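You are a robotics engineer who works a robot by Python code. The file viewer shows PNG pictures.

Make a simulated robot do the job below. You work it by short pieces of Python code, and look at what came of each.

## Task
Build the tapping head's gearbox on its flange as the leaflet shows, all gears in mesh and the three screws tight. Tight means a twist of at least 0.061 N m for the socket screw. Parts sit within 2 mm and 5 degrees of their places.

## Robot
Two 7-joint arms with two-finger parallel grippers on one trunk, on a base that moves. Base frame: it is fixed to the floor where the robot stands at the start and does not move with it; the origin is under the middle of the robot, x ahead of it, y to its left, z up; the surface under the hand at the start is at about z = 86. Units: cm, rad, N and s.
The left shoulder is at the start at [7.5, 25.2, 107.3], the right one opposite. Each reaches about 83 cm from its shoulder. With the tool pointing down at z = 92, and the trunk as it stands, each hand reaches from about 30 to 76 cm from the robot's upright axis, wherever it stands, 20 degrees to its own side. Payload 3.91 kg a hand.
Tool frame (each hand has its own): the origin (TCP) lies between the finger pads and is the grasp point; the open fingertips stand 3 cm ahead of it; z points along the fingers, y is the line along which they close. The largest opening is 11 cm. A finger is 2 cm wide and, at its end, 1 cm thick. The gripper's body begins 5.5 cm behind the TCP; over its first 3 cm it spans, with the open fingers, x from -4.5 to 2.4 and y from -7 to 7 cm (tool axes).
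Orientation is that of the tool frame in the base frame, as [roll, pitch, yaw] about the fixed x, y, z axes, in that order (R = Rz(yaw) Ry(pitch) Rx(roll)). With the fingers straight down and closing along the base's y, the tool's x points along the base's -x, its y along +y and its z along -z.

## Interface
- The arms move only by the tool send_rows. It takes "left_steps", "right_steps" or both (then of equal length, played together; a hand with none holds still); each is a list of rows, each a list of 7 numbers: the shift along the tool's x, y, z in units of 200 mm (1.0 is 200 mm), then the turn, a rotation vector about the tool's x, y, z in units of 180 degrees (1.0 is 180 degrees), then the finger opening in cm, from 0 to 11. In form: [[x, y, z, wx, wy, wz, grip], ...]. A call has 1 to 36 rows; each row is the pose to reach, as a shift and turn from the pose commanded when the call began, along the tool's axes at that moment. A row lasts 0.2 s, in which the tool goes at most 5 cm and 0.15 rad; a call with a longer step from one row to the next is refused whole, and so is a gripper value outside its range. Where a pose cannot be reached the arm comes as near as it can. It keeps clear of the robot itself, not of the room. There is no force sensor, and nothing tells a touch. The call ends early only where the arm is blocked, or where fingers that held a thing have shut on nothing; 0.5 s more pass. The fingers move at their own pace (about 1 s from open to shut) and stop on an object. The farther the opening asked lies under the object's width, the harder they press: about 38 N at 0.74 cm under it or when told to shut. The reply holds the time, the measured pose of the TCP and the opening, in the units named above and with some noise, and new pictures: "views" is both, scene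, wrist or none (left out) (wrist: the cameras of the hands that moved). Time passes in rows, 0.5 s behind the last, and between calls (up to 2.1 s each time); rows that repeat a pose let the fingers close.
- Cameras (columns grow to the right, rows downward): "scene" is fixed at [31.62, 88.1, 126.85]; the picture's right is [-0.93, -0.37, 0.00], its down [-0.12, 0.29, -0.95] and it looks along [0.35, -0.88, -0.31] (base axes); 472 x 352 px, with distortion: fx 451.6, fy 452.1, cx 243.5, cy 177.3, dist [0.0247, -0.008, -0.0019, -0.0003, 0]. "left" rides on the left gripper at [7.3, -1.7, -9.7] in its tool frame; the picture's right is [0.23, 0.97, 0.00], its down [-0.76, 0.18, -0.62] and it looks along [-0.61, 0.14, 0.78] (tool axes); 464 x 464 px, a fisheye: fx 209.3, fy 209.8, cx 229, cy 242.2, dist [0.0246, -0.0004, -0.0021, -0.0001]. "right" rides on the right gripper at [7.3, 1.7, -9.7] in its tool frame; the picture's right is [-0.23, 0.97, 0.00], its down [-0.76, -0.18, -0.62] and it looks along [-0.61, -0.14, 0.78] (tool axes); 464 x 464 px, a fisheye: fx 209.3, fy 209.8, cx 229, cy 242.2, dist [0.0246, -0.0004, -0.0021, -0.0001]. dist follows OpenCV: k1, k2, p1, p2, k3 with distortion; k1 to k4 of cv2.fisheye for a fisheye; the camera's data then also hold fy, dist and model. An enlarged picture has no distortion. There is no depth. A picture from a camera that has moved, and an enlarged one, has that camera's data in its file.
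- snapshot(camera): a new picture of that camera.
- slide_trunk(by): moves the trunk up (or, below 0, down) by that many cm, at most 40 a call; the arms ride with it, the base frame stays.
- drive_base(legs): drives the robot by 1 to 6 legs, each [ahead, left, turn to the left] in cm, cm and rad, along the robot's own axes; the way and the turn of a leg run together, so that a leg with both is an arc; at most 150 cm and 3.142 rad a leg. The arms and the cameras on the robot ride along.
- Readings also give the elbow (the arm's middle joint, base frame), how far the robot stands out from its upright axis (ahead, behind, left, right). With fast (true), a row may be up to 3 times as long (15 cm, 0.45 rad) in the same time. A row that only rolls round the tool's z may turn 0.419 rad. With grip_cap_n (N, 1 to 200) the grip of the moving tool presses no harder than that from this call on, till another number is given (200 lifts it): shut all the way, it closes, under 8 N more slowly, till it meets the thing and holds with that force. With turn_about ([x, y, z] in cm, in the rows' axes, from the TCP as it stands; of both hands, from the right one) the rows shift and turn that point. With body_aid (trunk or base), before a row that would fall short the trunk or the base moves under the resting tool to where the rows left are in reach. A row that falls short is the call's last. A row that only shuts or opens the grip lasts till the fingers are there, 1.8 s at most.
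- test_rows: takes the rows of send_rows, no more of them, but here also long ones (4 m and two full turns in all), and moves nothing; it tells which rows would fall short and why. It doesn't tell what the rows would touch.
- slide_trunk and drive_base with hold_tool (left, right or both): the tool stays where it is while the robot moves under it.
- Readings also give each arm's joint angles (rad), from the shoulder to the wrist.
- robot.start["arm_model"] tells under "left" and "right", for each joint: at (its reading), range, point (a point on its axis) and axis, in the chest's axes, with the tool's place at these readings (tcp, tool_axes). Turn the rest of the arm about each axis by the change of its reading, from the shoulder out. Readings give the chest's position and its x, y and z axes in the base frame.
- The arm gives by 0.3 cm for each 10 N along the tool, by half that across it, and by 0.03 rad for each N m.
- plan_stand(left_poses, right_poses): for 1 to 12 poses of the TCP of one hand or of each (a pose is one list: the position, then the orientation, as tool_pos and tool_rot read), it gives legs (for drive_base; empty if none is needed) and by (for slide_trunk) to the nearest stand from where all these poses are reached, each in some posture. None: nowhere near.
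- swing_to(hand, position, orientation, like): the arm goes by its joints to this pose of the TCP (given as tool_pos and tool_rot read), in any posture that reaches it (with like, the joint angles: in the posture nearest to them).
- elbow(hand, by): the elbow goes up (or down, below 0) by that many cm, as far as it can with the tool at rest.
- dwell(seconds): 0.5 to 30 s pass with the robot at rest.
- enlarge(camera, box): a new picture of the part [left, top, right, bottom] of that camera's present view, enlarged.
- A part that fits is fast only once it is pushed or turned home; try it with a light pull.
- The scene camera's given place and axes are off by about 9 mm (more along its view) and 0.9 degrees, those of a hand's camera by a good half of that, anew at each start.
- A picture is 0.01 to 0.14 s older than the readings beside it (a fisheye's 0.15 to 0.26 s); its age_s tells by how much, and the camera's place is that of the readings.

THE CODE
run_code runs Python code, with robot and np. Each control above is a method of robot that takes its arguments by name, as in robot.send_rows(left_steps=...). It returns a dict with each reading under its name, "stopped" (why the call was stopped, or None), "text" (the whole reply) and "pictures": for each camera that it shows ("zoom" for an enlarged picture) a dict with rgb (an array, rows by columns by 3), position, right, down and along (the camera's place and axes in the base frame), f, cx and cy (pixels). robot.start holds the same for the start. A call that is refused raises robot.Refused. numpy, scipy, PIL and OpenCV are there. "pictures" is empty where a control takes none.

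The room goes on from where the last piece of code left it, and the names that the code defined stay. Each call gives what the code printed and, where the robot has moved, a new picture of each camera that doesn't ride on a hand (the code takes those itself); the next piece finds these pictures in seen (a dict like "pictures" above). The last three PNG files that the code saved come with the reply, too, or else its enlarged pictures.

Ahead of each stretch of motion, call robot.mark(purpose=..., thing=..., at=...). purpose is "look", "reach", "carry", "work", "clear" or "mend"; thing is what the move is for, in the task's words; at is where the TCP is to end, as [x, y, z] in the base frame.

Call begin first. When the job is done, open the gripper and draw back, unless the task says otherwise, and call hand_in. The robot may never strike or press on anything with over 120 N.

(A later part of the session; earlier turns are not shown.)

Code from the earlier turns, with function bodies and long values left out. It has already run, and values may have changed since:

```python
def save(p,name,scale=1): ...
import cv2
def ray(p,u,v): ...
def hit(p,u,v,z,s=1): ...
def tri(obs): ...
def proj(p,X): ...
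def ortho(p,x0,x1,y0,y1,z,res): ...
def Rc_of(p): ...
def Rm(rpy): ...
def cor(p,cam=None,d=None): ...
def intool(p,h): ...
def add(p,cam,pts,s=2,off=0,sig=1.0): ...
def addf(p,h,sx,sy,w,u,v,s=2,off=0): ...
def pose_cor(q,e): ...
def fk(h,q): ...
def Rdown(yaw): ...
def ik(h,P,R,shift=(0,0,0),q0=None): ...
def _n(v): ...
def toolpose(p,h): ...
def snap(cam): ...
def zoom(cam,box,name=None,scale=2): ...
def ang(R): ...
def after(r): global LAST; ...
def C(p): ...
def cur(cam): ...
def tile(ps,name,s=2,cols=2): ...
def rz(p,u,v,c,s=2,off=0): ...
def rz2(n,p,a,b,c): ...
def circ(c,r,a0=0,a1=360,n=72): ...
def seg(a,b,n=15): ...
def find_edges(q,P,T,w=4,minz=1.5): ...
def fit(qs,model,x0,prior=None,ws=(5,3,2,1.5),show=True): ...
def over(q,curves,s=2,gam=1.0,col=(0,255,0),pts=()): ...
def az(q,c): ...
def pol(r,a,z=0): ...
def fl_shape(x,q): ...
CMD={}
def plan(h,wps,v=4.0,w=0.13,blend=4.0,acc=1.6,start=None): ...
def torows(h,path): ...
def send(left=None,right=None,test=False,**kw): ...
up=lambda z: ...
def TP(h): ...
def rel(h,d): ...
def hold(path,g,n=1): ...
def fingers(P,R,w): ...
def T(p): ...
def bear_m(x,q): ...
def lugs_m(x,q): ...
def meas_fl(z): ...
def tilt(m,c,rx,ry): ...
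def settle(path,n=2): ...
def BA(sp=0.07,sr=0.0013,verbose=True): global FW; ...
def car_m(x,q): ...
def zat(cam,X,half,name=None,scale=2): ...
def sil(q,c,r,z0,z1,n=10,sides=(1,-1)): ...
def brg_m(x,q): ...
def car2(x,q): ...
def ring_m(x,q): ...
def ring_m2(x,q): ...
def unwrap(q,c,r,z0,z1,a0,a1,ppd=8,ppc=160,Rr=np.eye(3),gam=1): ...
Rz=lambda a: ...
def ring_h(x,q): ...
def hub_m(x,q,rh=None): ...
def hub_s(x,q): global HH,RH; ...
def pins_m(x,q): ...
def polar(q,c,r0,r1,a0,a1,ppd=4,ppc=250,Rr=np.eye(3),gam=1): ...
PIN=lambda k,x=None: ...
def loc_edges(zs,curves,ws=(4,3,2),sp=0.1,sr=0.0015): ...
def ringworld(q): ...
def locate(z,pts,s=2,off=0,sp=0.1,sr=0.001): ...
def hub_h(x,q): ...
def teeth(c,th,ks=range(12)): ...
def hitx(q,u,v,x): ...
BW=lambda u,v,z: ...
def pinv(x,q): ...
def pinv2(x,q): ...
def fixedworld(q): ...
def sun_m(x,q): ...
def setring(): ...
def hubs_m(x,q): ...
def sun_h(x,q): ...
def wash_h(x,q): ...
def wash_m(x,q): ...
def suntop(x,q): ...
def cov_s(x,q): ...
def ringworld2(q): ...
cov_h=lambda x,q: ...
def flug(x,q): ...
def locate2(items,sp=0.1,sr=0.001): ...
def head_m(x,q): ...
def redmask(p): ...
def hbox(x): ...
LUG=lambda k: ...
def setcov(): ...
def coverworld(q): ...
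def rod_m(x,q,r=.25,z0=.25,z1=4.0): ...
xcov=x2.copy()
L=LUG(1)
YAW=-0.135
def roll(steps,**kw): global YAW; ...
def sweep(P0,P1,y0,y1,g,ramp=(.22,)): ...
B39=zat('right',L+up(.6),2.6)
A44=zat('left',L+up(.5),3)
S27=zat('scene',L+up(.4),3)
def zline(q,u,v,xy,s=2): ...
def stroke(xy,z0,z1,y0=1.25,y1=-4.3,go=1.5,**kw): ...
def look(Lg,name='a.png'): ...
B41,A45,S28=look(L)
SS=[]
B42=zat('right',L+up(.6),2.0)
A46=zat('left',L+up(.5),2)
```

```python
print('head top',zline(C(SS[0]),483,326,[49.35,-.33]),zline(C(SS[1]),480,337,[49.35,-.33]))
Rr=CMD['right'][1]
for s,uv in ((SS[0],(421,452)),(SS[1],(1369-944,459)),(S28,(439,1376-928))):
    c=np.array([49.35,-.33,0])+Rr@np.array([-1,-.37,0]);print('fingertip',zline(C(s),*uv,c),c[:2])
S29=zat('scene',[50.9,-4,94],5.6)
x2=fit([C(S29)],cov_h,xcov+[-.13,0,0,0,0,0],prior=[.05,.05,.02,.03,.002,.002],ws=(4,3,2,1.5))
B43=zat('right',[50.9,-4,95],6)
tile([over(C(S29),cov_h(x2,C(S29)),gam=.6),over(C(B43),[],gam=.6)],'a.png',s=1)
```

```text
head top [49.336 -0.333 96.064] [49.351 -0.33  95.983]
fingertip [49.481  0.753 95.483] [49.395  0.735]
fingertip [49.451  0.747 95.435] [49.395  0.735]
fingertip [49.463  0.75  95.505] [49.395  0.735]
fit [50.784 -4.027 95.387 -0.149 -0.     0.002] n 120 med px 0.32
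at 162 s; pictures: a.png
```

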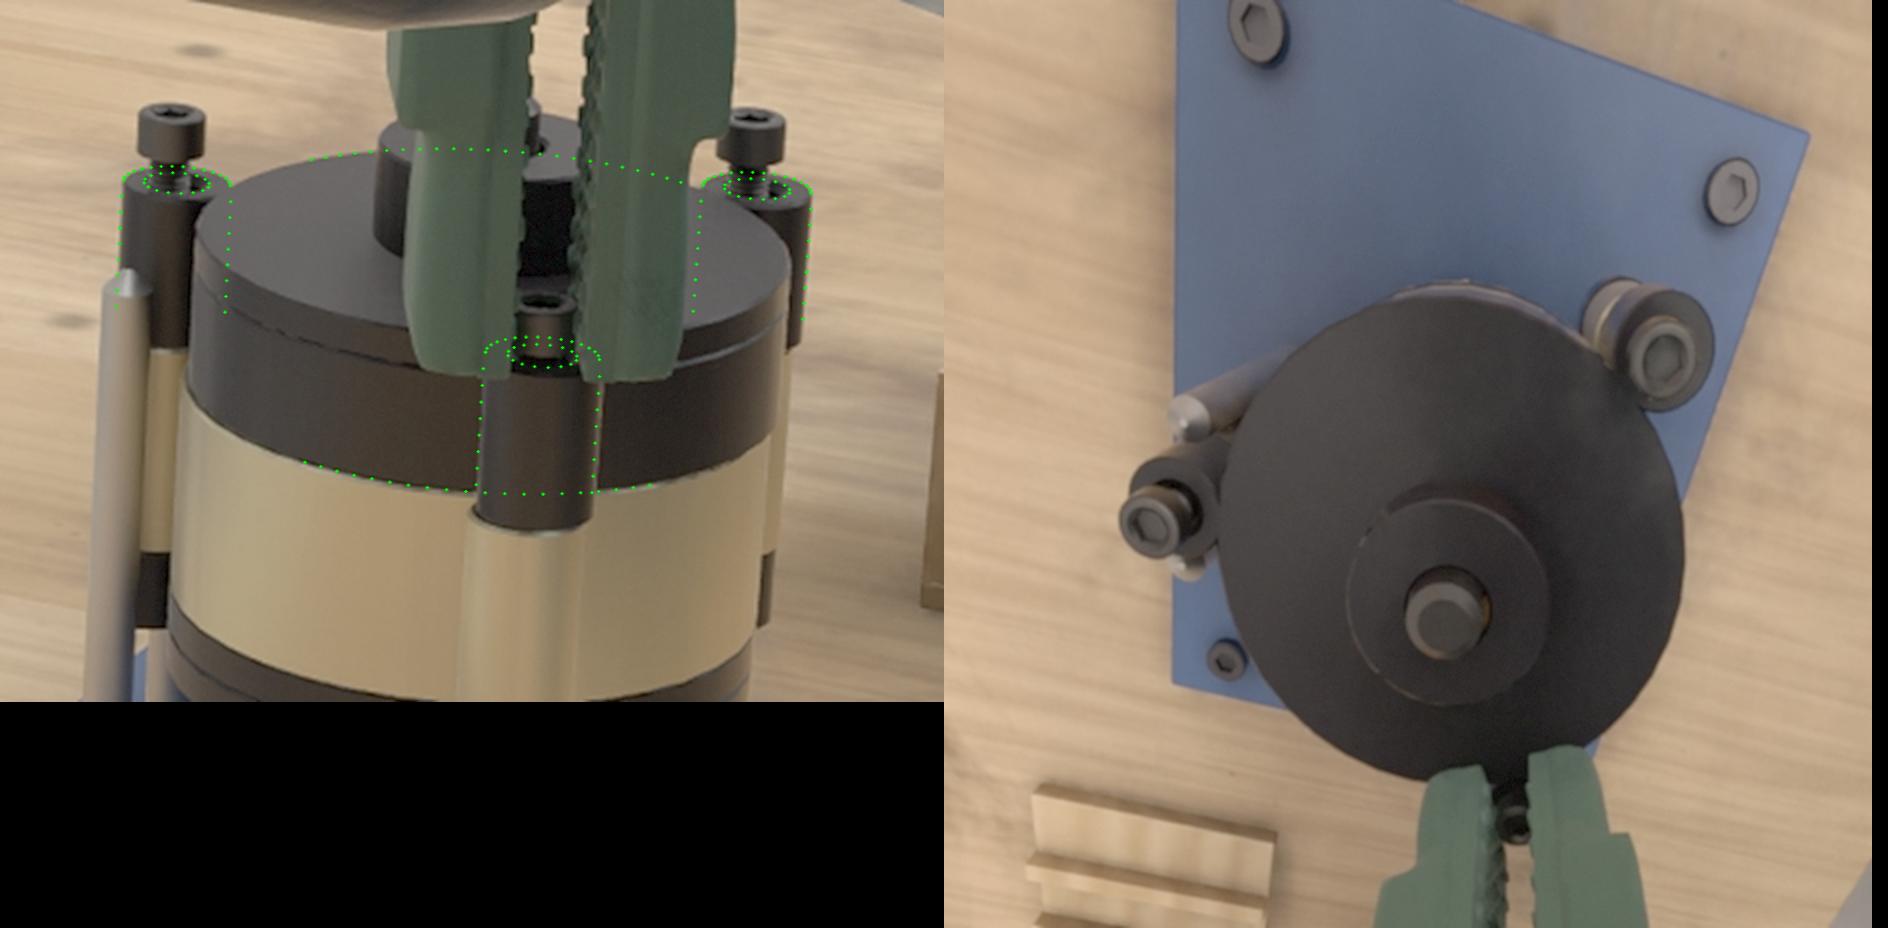

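```python
xcov=x2.copy();xcov[2]=95.40;setcov()
from scipy.ndimage import map_coordinates,gaussian_filter
def topview(q,c,half=.7,n=280):
    g=np.linspace(-half,half,n);X,Y=np.meshgrid(g,g[::-1]);W=np.stack([c[0]+X.ravel(),c[1]+Y.ravel(),np.full(n*n,c[2])],1);uv=proj(q,W)
    im=np.stack([map_coordinates(q['rgb'][...,k].astype(float),[uv[:,1],uv[:,0]],order=3,mode='nearest') for k in range(3)],1).reshape(n,n,3)
    return np.clip(im,0,255)
def hexang(q,c,a=.205,srch=.25,show=None):
    """vertex azimuth (deg, mod 60) and centre of a hex socket near c"""
    n=280;half=.7;im=topview(q,c,half,n);g=np.log(im.mean(2)+6);g=gaussian_filter(g,1.5);px=(n-1)/(2*half)
    t=np.linspace(-.5,.5,9)*a;best=[]
    def sc(x):
        cx,cy,ph=x;an=ph+np.pi/6+np.arange(6)*np.pi/3;N=np.stack([np.cos(an),np.sin(an)],1);Tt=np.stack([-np.sin(an),np.cos(an)],1)
        def S(r):
            p=(N[:,None]*r+Tt[:,None]*t[None,:,None]).reshape(-1,2)+[cx,cy];return map_coordinates(g,[(half-p[:,1])*px,(p[:,0]+half)*px],order=1,mode='nearest')
        d=S(a+.02)-S(a-.02);return -np.sum(np.sign(d)*np.abs(d)**.7)
    G=np.arange(-srch,srch+1e-6,.025)
    x0=min(([i,j,p] for i in G for j in G for p in np.radians([0,15,30,45])),key=sc)
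    from scipy.optimize import minimize
    res=[minimize(sc,[x0[0],x0[1],p],method='Nelder-Mead',options=dict(initial_simplex=np.array([[x0[0],x0[1],p]]*4)+np.vstack([np.zeros(3),np.diag([.015,.015,.1])]),xatol=1e-3,fatol=1e-3)) for p in np.radians([0,20,40])]
    s=min(res,key=lambda r:r.fun);cx,cy,ph=s.x
    o=(255*(im/max(im.max(),1))**.6).astype(np.uint8);o=cv2.resize(o,(2*n,2*n),interpolation=cv2.INTER_CUBIC)
    for k in range(6):
        p=np.array([cx,cy])+a/np.cos(np.pi/6)*np.array([np.cos(ph+k*np.pi/3),np.sin(ph+k*np.pi/3)]);cv2.circle(o,(int((p[0]+half)*px*2),int((half-p[1])*px*2)),3,(0,255,0),-1)
    if show is not None: show.append(o)
    return round(np.degrees(ph)%60,1),np.array([c[0]+cx,c[1]+cy,c[2]]),round(-s.fun,1)
sh=[]
for q,z in ((A44,96.23),(A45,96.16),(A46,96.0),(B39,96.23),(B41,96.16),(B42,96.0)): print(hexang(C(q),[49.33,-.35,z],show=sh))
tile(sh,'a.png',s=1,cols=3);print(np.degrees(-5.65)%60,np.degrees(-11.3)%60)
```

```text
(np.float64(57.8), array([49.284, -0.348, 96.23 ]), np.float64(50.2))
(np.float64(45.9), array([49.312, -0.376, 96.16 ]), np.float64(50.4))
(np.float64(57.3), array([49.311, -0.392, 96.   ]), np.float64(52.0))
(np.float64(56.4), array([49.337, -0.363, 96.23 ]), np.float64(40.3))
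(np.float64(44.2), array([49.296, -0.338, 96.16 ]), np.float64(43.5))
(np.float64(51.2), array([49.407, -0.223, 96.   ]), np.float64(45.5))
36.27884575108487 12.557691502169746
at 162 s; pictures: a.png
```

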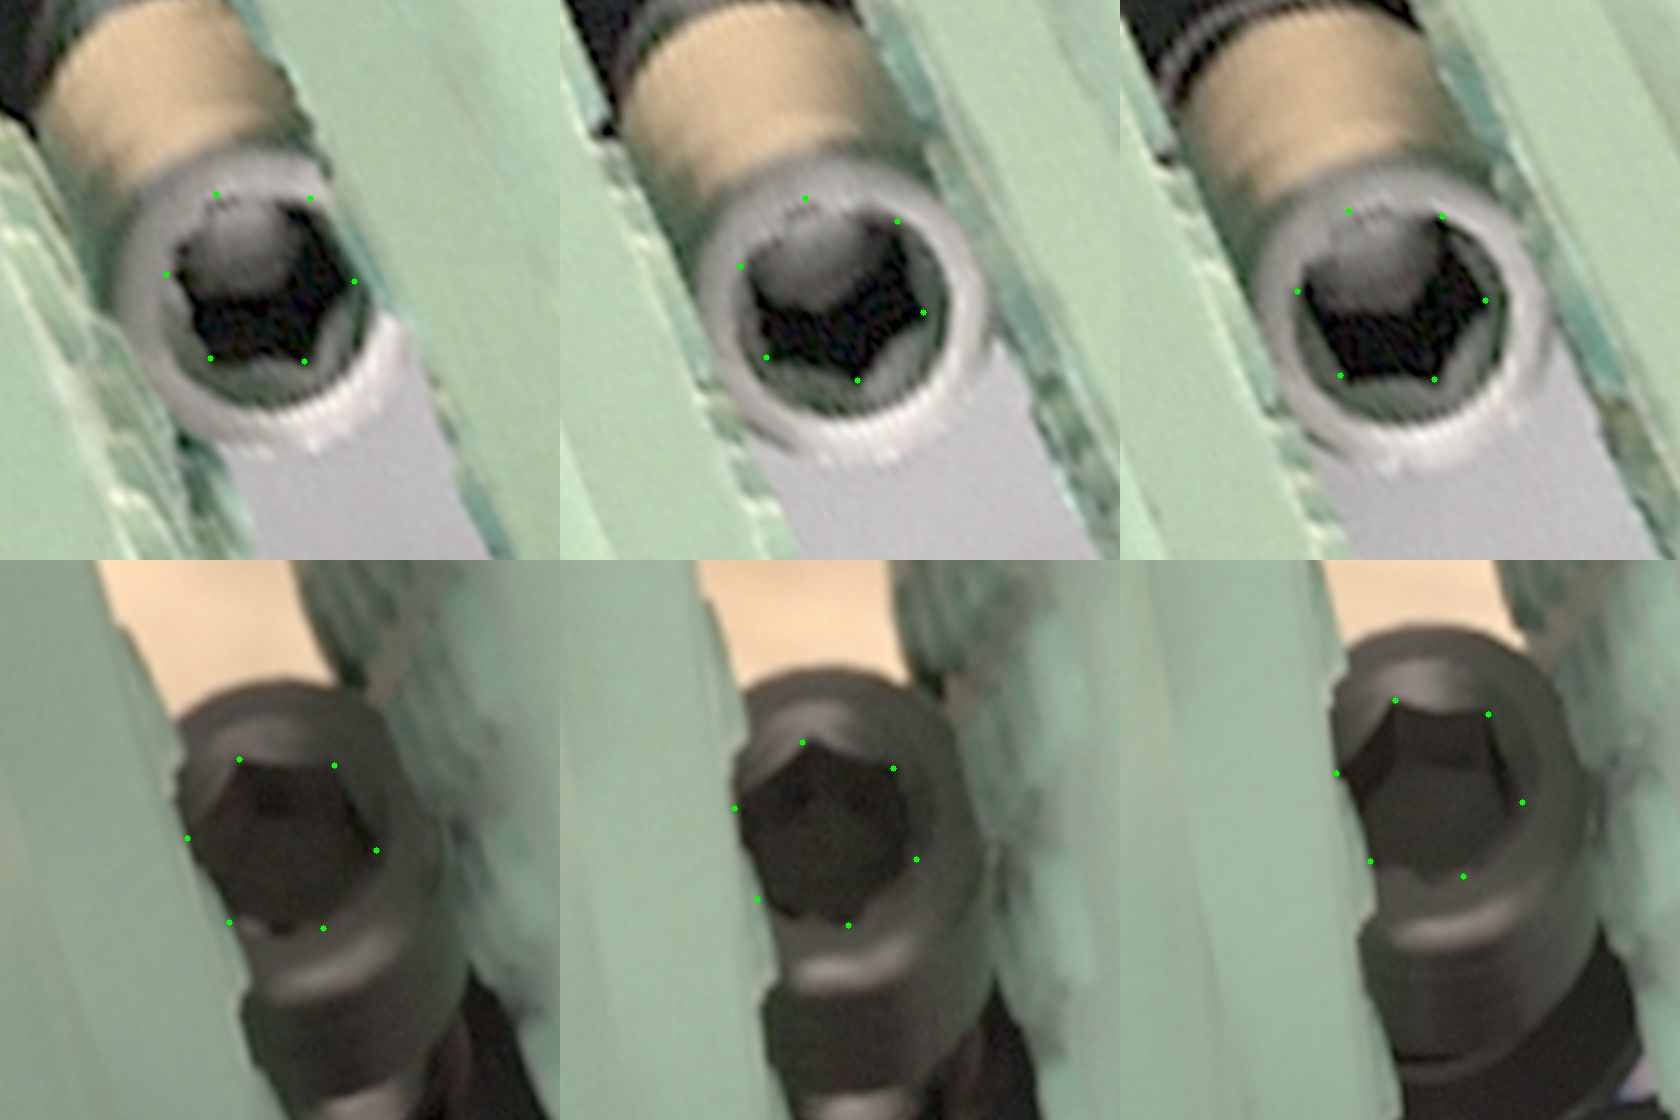

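```python
r=stroke([49.31,-.36],98.60,98.57,y1=-4.4)
def chk(c,name='a.png'):
    c=np.array(c,float);s=zat('scene',c-up(.2),2.9);b=zat('right',c,2.0);a=zat('left',c-up(.1),2);sh=[]
    print('left',hexang(C(a),c,show=sh));print('right',hexang(C(b),c,show=sh))
    tile([over(C(s),[],gam=.5),over(C(a),[],gam=.5),over(C(b),[],gam=.5),np.hstack([cv2.resize(i,(464,464)) for i in sh])],name,s=1);return s,a,b
S30,A47,B44=chk([49.35,-.33,95.92])
```

```text
32 rows; cmd [49.31 -0.36 98.57] yaw -4.4 0.0 q [2.721, 0.232, -1.866, 1.913, -1.042, 1.272, 2.773]
t 169.4 stopped None
left cam [ 47.709  16.901 112.093] [   0.5   -0.5 -345.6] read [47.87, 16.94, 112.21] [   0.    2. -347.] grip 4.01
right cam [49.431 -0.302 98.647] [   1.8    5.4 1880.6] read [49.36, -0.34, 98.63] [   1.    6. 1881.] grip 0.74
left (np.float64(44.1), array([49.297, -0.429, 95.92 ]), np.float64(49.1))
right (np.float64(36.2), array([49.412, -0.257, 95.92 ]), np.float64(42.3))
at 169 s; pictures: scene, a.png
```

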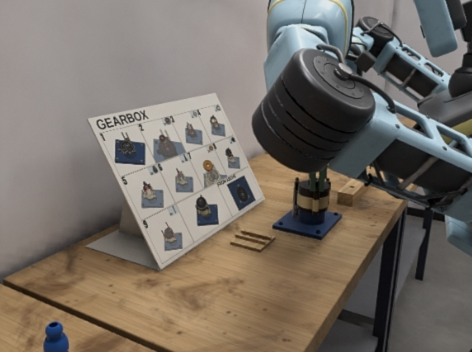

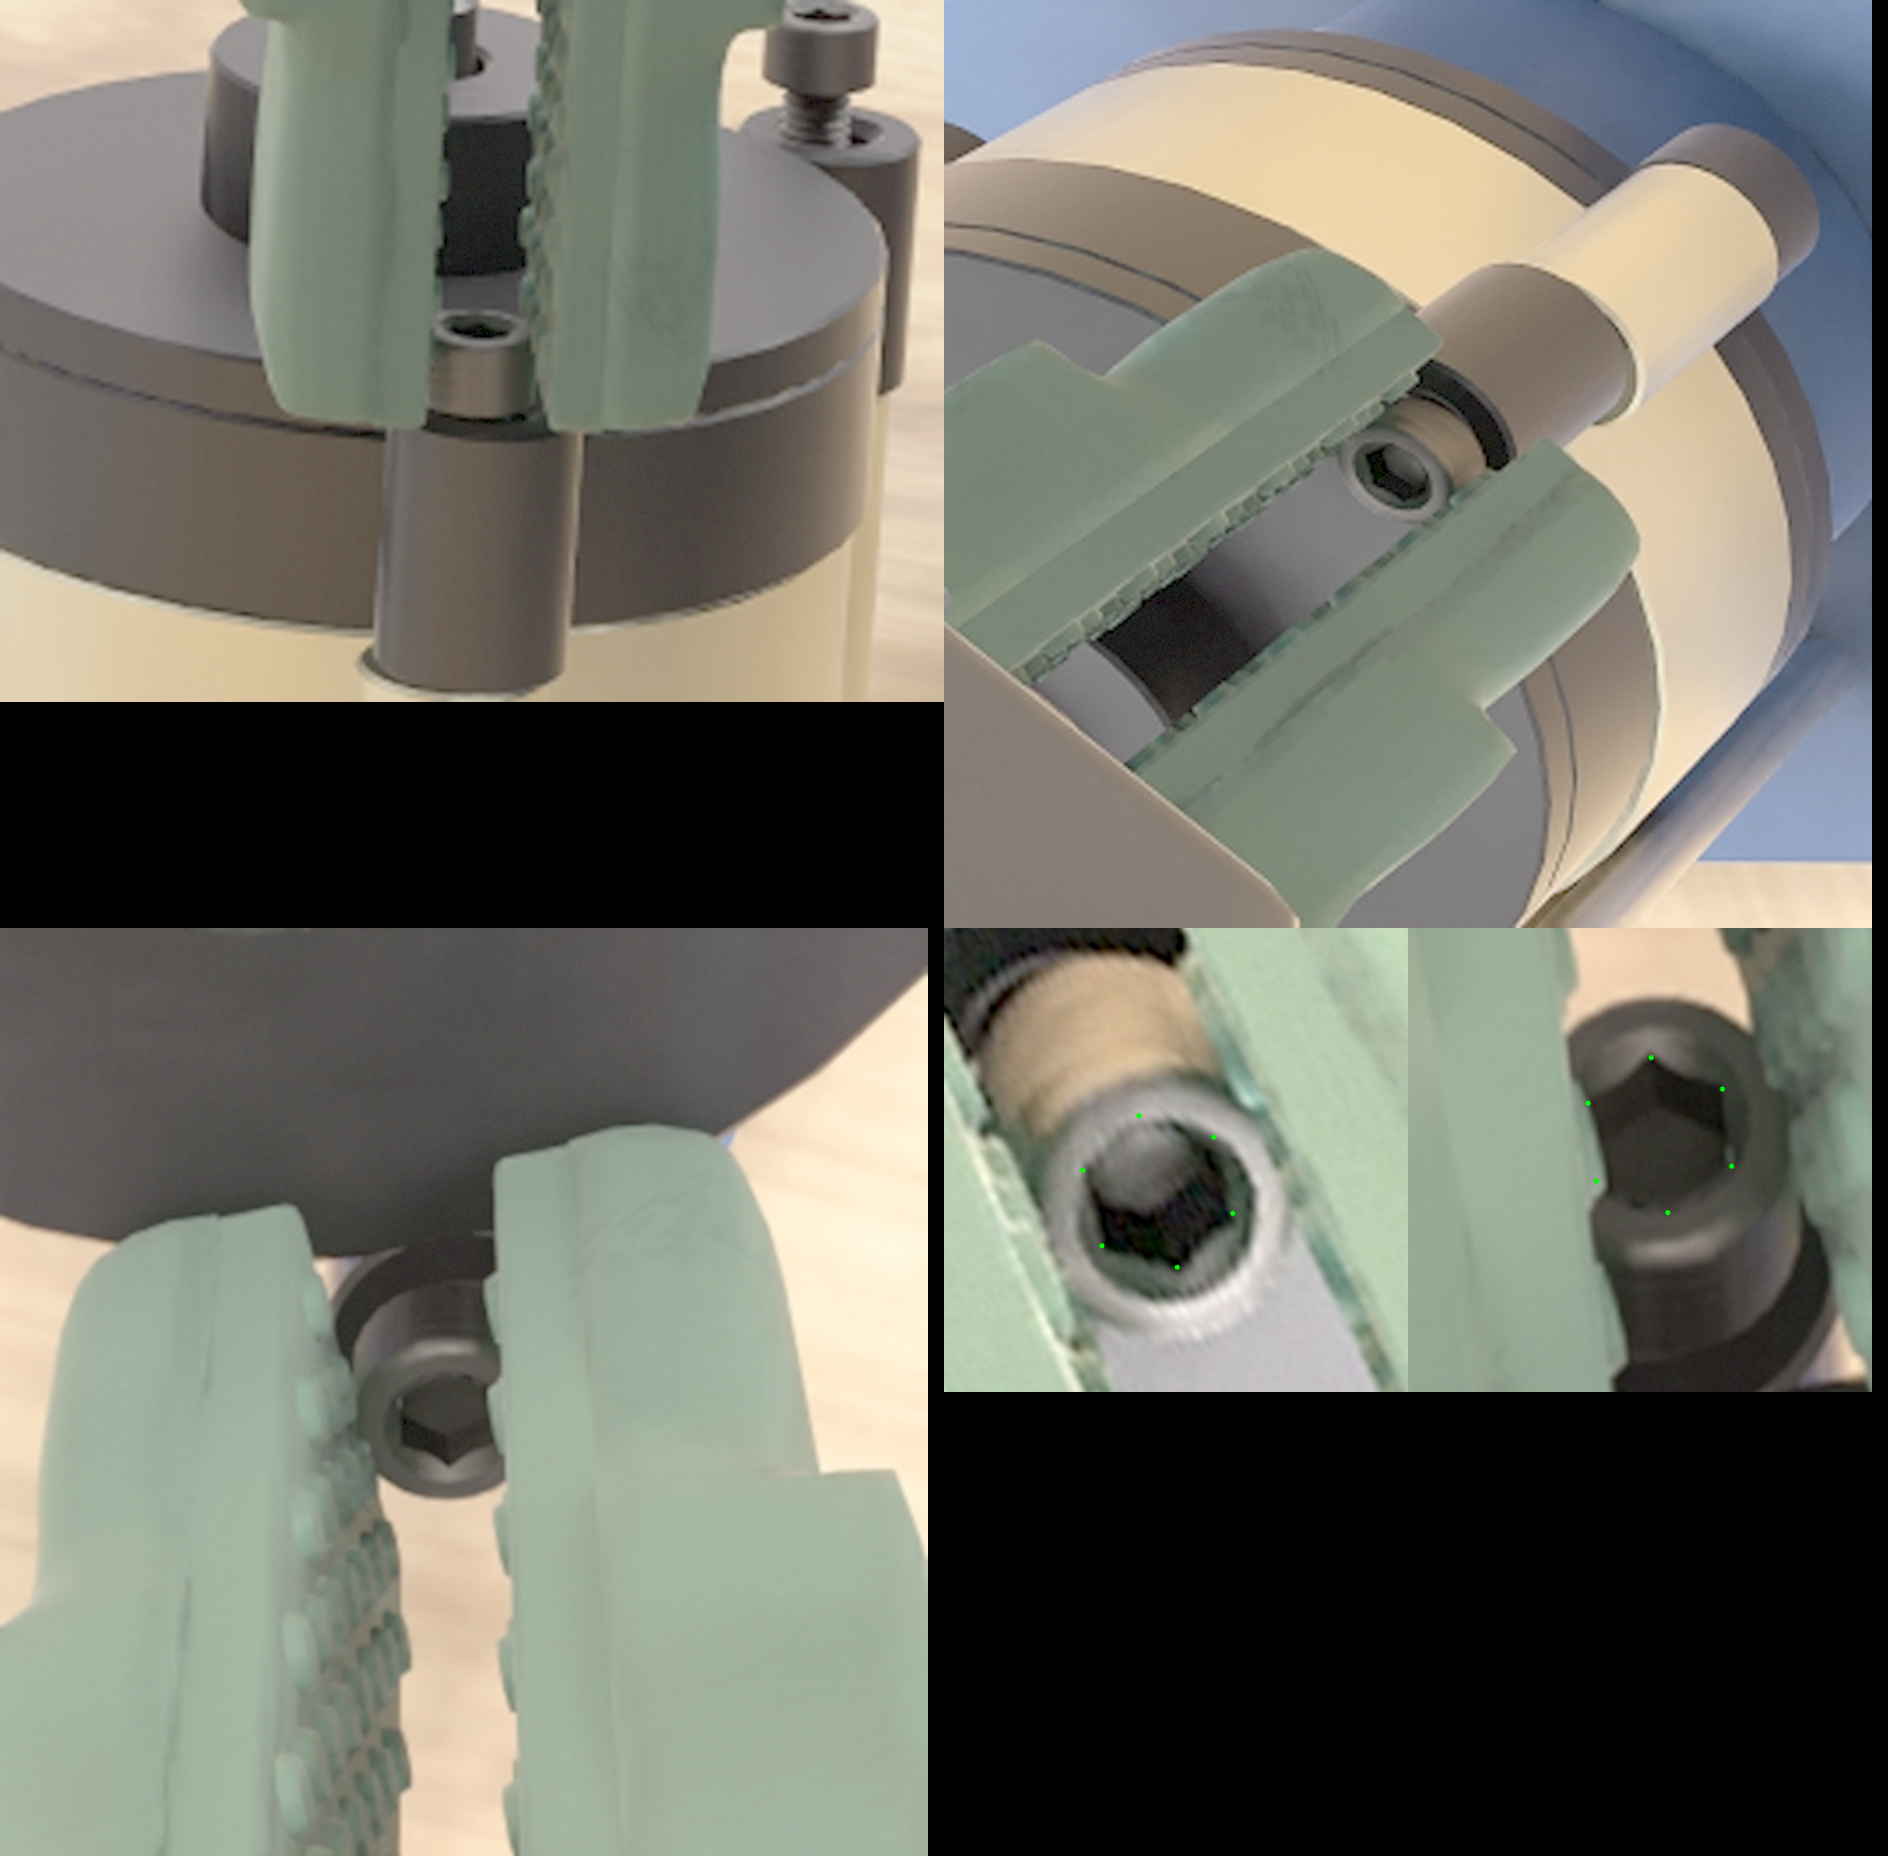

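```python
print('head top',zline(C(S30),482,329,[49.35,-.33]))
S31=zat('scene',[50.9,-4,94],5.6)
x2=fit([C(S31)],cov_h,xcov+[-.02,0,0,0.008,0,0],prior=[.05,.05,.01,.03,.002,.002],ws=(4,3,2,1.5))
# head height by template shift between scene zooms
def sidev(q,c,half=.9,n=360):
    o=q['position'];d=np.array(c)-o;d[2]=0;d/=np.linalg.norm(d);e=np.array([d[1],-d[0],0])
    g=np.linspace(-half,half,n);U,V=np.meshgrid(g,g[::-1]);W=np.array(c)+U.ravel()[:,None]*e+V.ravel()[:,None]*np.array([0,0,1.]);uv=proj(q,W)
    im=np.stack([map_coordinates(q['rgb'][...,k].astype(float),[uv[:,1],uv[:,0]],order=3,mode='nearest') for k in range(3)],1).reshape(n,n,3)
    return (255*(np.clip(im,0,255)/255)**.45).astype(np.uint8)
ims=[sidev(C(s),[49.345,-.33,95.8]) for s in (S27,S28,SS[0],SS[1],S30)]
for i in ims:
    for z in np.arange(95.2,96.5,.1): v=int(round((96.7-z)/1.8*359));i[v,0:(30 if round(z*10)%5==0 else 12)]=(255,255,0)
tile(ims,'a.png',s=1,cols=5)
tile([over(C(S31),cov_h(x2,C(S31)),gam=.6)],'b.png',s=1)
g=[cv2.cvtColor(i,cv2.COLOR_RGB2GRAY).astype(np.float32) for i in ims]
t=g[1][75:175,125:235]
for i in g: m=cv2.matchTemplate(i,t,cv2.TM_CCOEFF_NORMED);k=np.unravel_index(m.argmax(),m.shape);print((k[0]-75)*1.8/359,(k[1]-125)*1.8/359,m.max())
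```

```text
head top [49.334 -0.333 95.921]
fit [50.769 -4.001 95.393 -0.146 -0.001  0.001] n 123 med px 0.32
-0.07520891364902507 0.015041782729805015 0.62826276
0.0 0.0 0.9999989
0.07520891364902507 0.005013927576601671 0.928422
0.1454038997214485 -0.010027855153203343 0.9348879
0.21559888579387188 0.005013927576601671 0.926524
at 169 s; pictures: a.png, b.png
```

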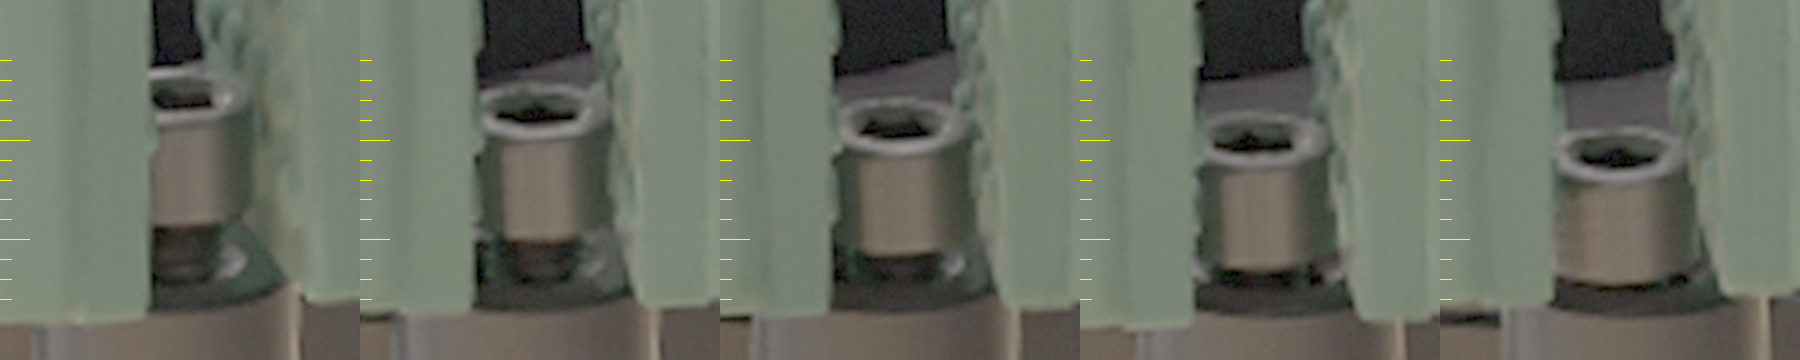

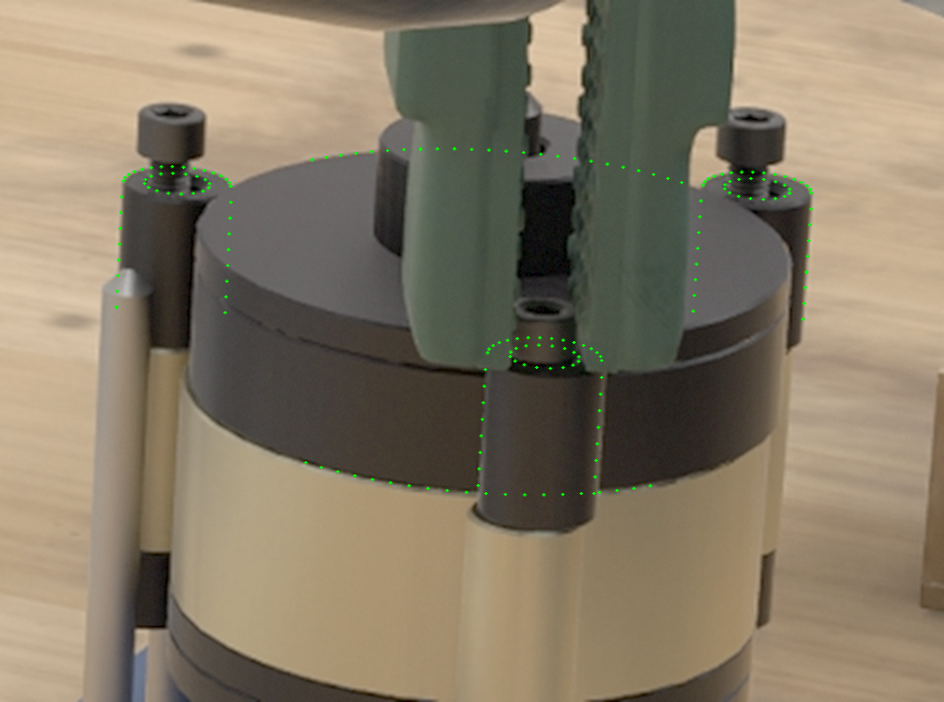

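```python
xcov=x2.copy();xcov[2]=95.40;setcov()
r=stroke([49.31,-.36],98.58,98.56,y0=0.6,y1=-4.4,grip_cap_n=10)
S32,A48,B45=chk([49.35,-.33,95.88])
def drop(s,c=(49.345,-.33,95.8)):
    i=sidev(C(s),c);m=cv2.matchTemplate(cv2.cvtColor(i,cv2.COLOR_RGB2GRAY).astype(np.float32),t_head,cv2.TM_CCOEFF_NORMED);k=np.unravel_index(m.argmax(),m.shape)
    print('head top z %.3f side %.3f match %.2f'%(96.14-(k[0]-75)*1.8/359,(k[1]-125)*1.8/359,m.max()));return i
t_head=t.copy()
tile([drop(S30),drop(S32)],'b.png',s=1)
```

```text
28 rows; cmd [49.31 -0.36 98.56] yaw -4.4 0.0 q [2.716, 0.237, -1.857, 1.92, -1.049, 1.276, 2.784]
t 176.2 stopped None
left cam [ 47.778  16.947 112.116] [  -0.5    0.6 -346.2] read [47.85, 17.01, 112.13] [   0.    2. -347.] grip 4.01
right cam [49.377 -0.251 98.551] [   3.7    5.  1877.7] read [49.36, -0.38, 98.6] [   3.    4. 1878.] grip 0.69
left (np.float64(54.5), array([49.347, -0.396, 95.88 ]), np.float64(51.7))
right (np.float64(53.2), array([49.358, -0.211, 95.88 ]), np.float64(34.1))
head top z 95.924 side 0.005 match 0.93
head top z 95.864 side -0.005 match 0.90
at 176 s; pictures: scene, a.png, b.png
```

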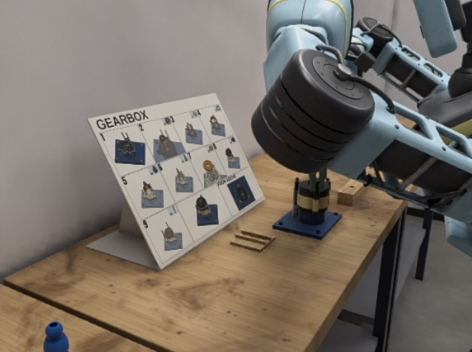

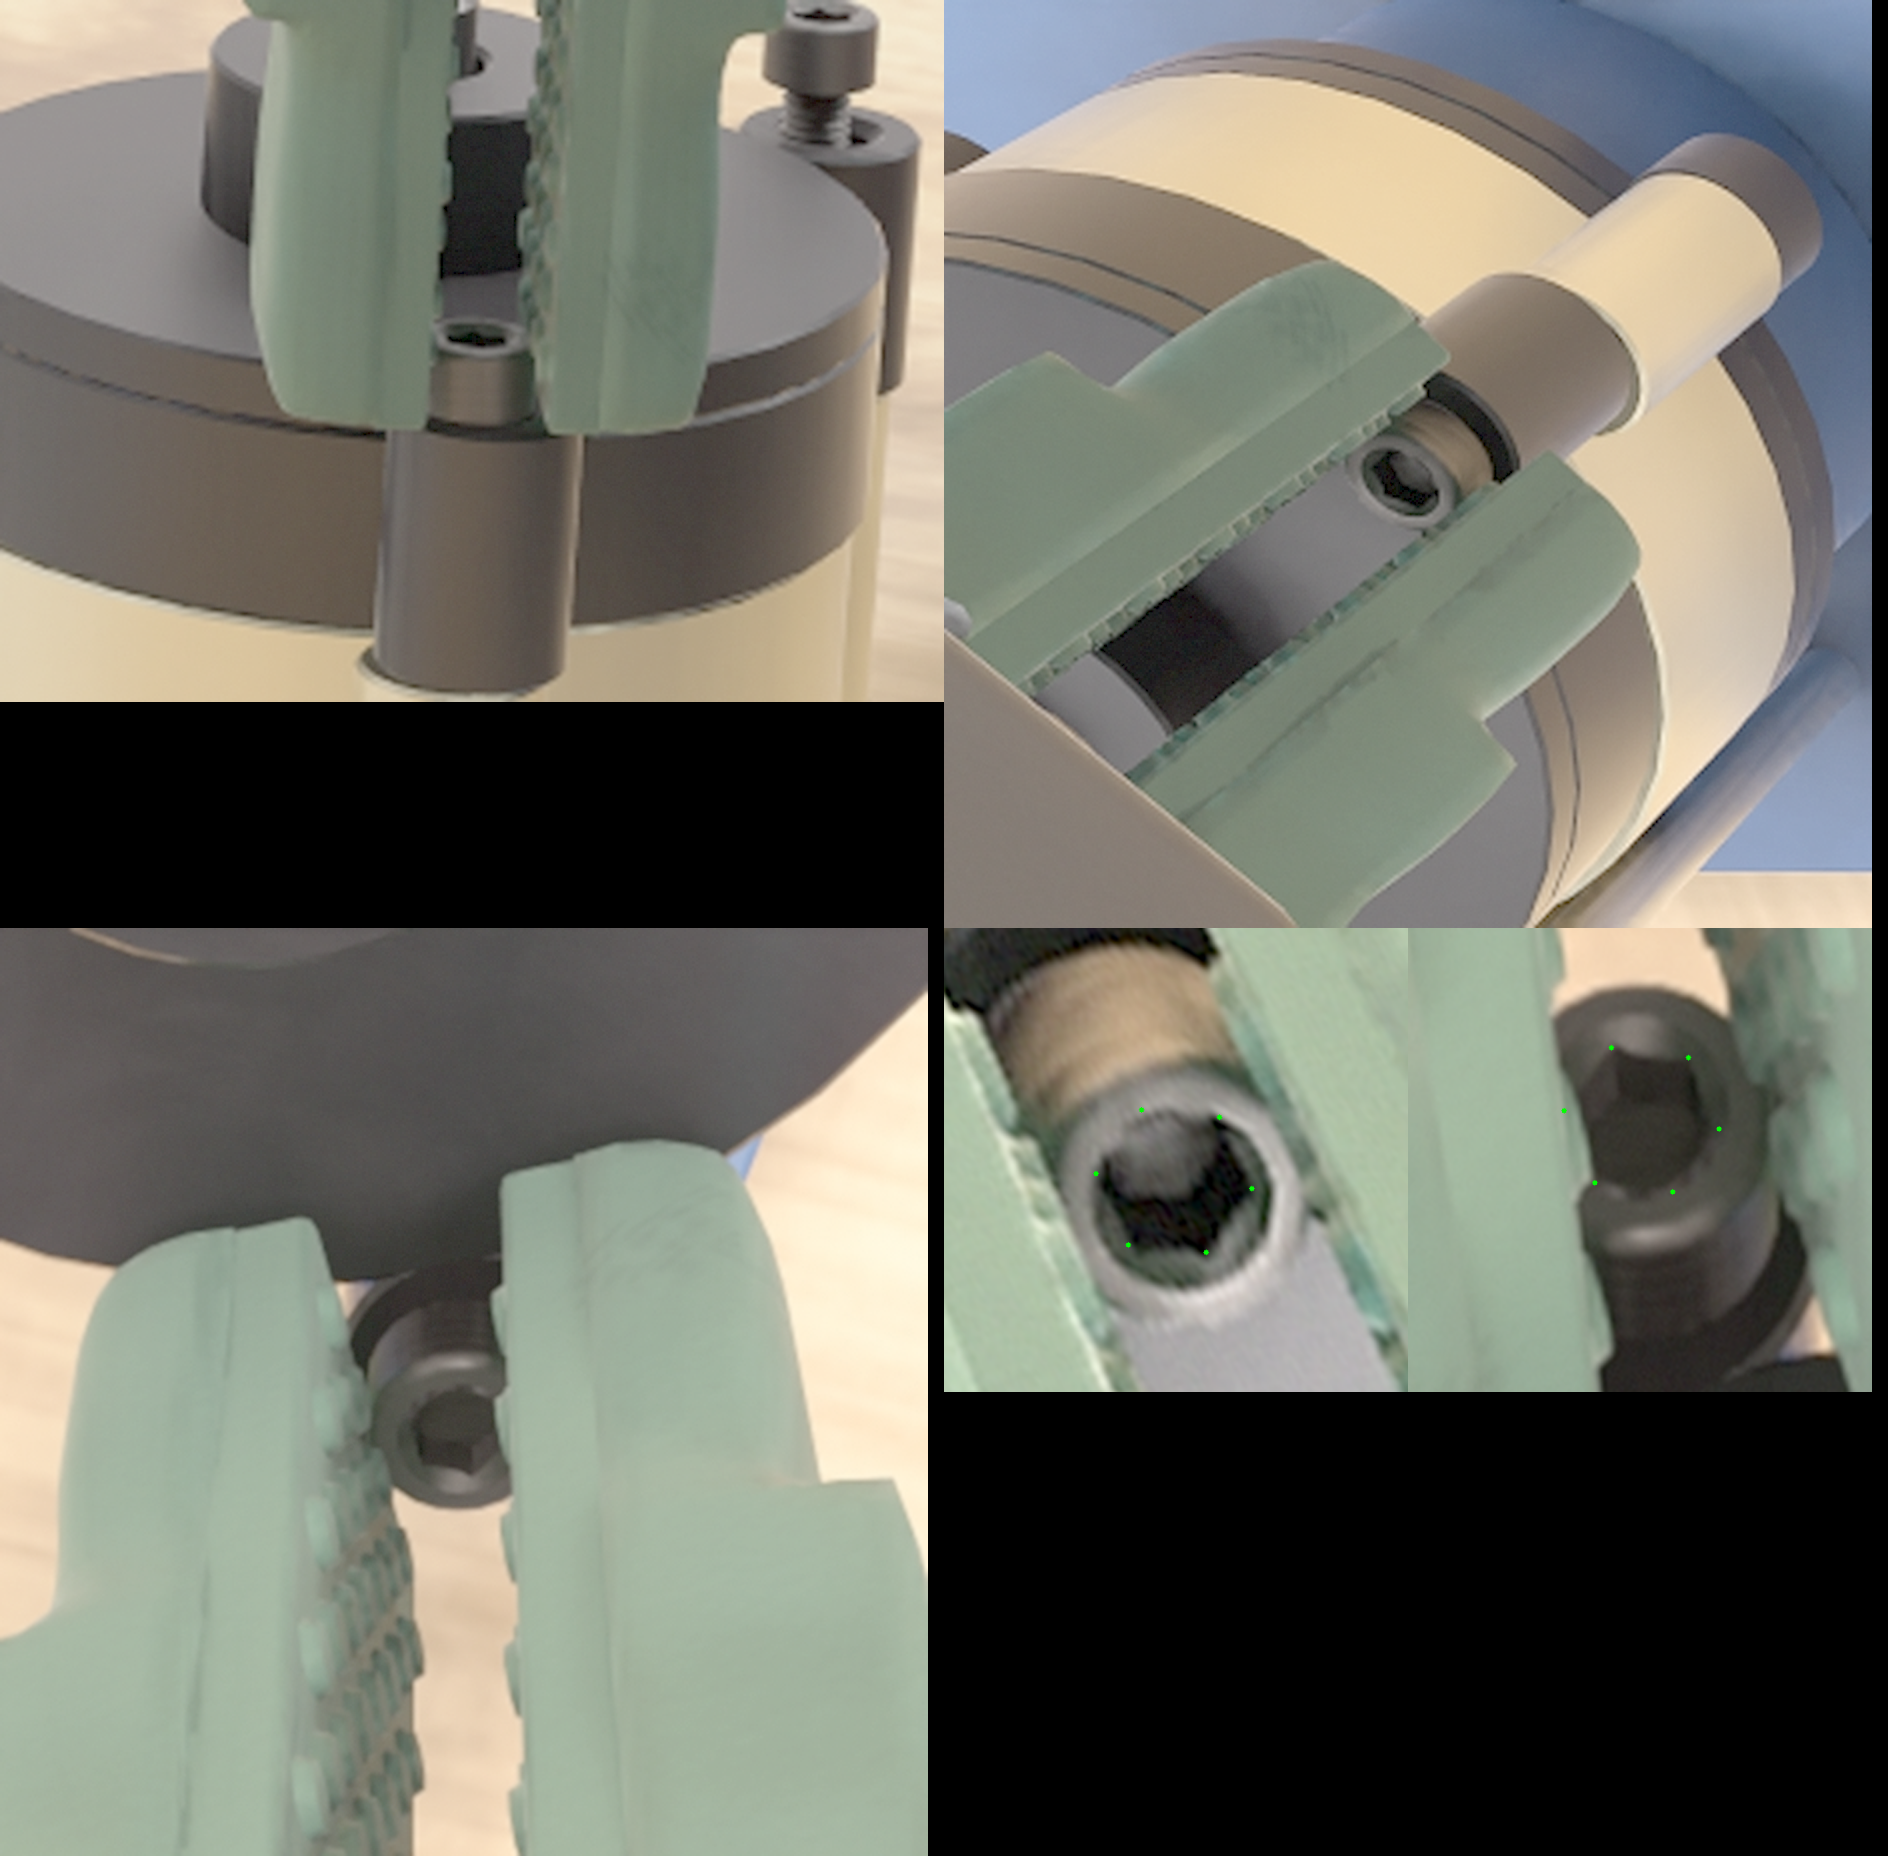

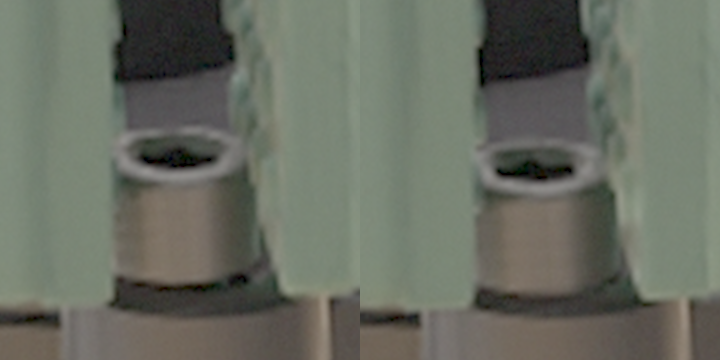

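```python
def hop(P1,y1,g=1.7,h=2.4,n=None):
    P0=CMD['right'][0].copy();P1=np.array(P1,float);ys=[s[1] for s in sweep(P0,P0,YAW,y1,g)];n=len(ys);out=[]
    sm=lambda a:(lambda b:b*b*(3-2*b))(np.clip(a,0,1))
    for i,y in enumerate(ys):
        t=(i+1)/n;P=P0+(P1-P0)*sm((t-.13)/.66);P[2]=P0[2]+(P1[2]-P0[2])*t+h*min(sm(t/.33),sm((1-t)/.36));out.append((P,y,g))
    return out
c0=CMD['right'][0].copy()
robot.mark(purpose='clear',thing='third screw',at=c0.tolist())
r=roll([(c0,YAW,1.7)])
tg=np.array([48.37,-7.23,98.72])
robot.mark(purpose='reach',thing='first screw',at=tg.tolist())
st=hop(tg,1.2)
try:
    r=roll(st)
    S33,A49,B46=chk([48.407,-7.196,96.25])
except robot.Refused as e: print('refused',e)
```

```text
1 rows; cmd [49.31 -0.36 98.56] yaw -4.4 1.7 q [2.719, 0.232, -1.859, 1.916, -1.051, 1.281, 2.789]
t 176.5 stopped None
left cam [ 47.781  16.964 112.154] [   0.8   -0.6 -344.2] read [47.8, 16.98, 112.17] [   0.    2. -347.] grip 4.01
right cam [49.302 -0.416 98.676] [  -1.9    0.2 1876.5] read [49.27, -0.28, 98.57] [  -4.    0. 1876.] grip 1.72
refused row 1 steps farther than a row can; nothing moved
at 177 s; pictures: scene
```

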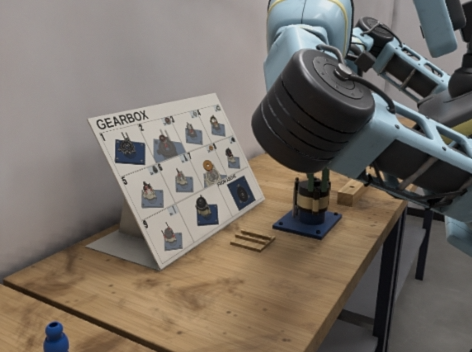

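```python
print(np.array([list(s[0])+[s[1]] for s in st]).round(2))
r=roll(st,fast=True)
S33,A49,B46=chk([48.407,-7.196,96.25])
```

```text
[[ 49.31  -0.36  98.82  -4.18]
 [ 49.31  -0.36  99.44  -3.78]
 [ 49.28  -0.58 100.17  -3.39]
 [ 49.21  -1.12 100.77  -2.99]
 [ 49.1   -1.91 101.01  -2.59]
 [ 48.97  -2.87 101.02  -2.2 ]
 [ 48.83  -3.9  101.03  -1.8 ]
 [ 48.69  -4.92 101.05  -1.4 ]
 [ 48.56  -5.85 101.06  -1.  ]
 [ 48.46  -6.6  101.03  -0.61]
 [ 48.39  -7.09 100.68  -0.21]
 [ 48.37  -7.23 100.09   0.19]
 [ 48.37  -7.23  99.44   0.58]
 [ 48.37  -7.23  98.93   0.98]
 [ 48.37  -7.23  98.72   1.2 ]]
15 rows; cmd [48.37 -7.23 98.72] yaw 1.2 1.7 q [2.257, 0.471, -1.367, 2.093, -1.328, 1.737, -2.684]
t 179.9 stopped None
left cam [ 47.828  16.965 112.121] [   0.8   -0.2 -344.2] read [47.84, 16.98, 112.14] [   0.    2. -347.] grip 4.01
right cam [48.33  -7.303 98.794] [   0.9    5.  1200.2] read [48.39, -7.35, 98.7] [   2.    4. 1198.] grip 1.72
left (np.float64(49.7), array([48.502, -7.219, 96.25 ]), np.float64(21.9))
right (np.float64(59.2), array([48.336, -7.249, 96.25 ]), np.float64(22.7))
at 180 s; pictures: scene, a.png
```

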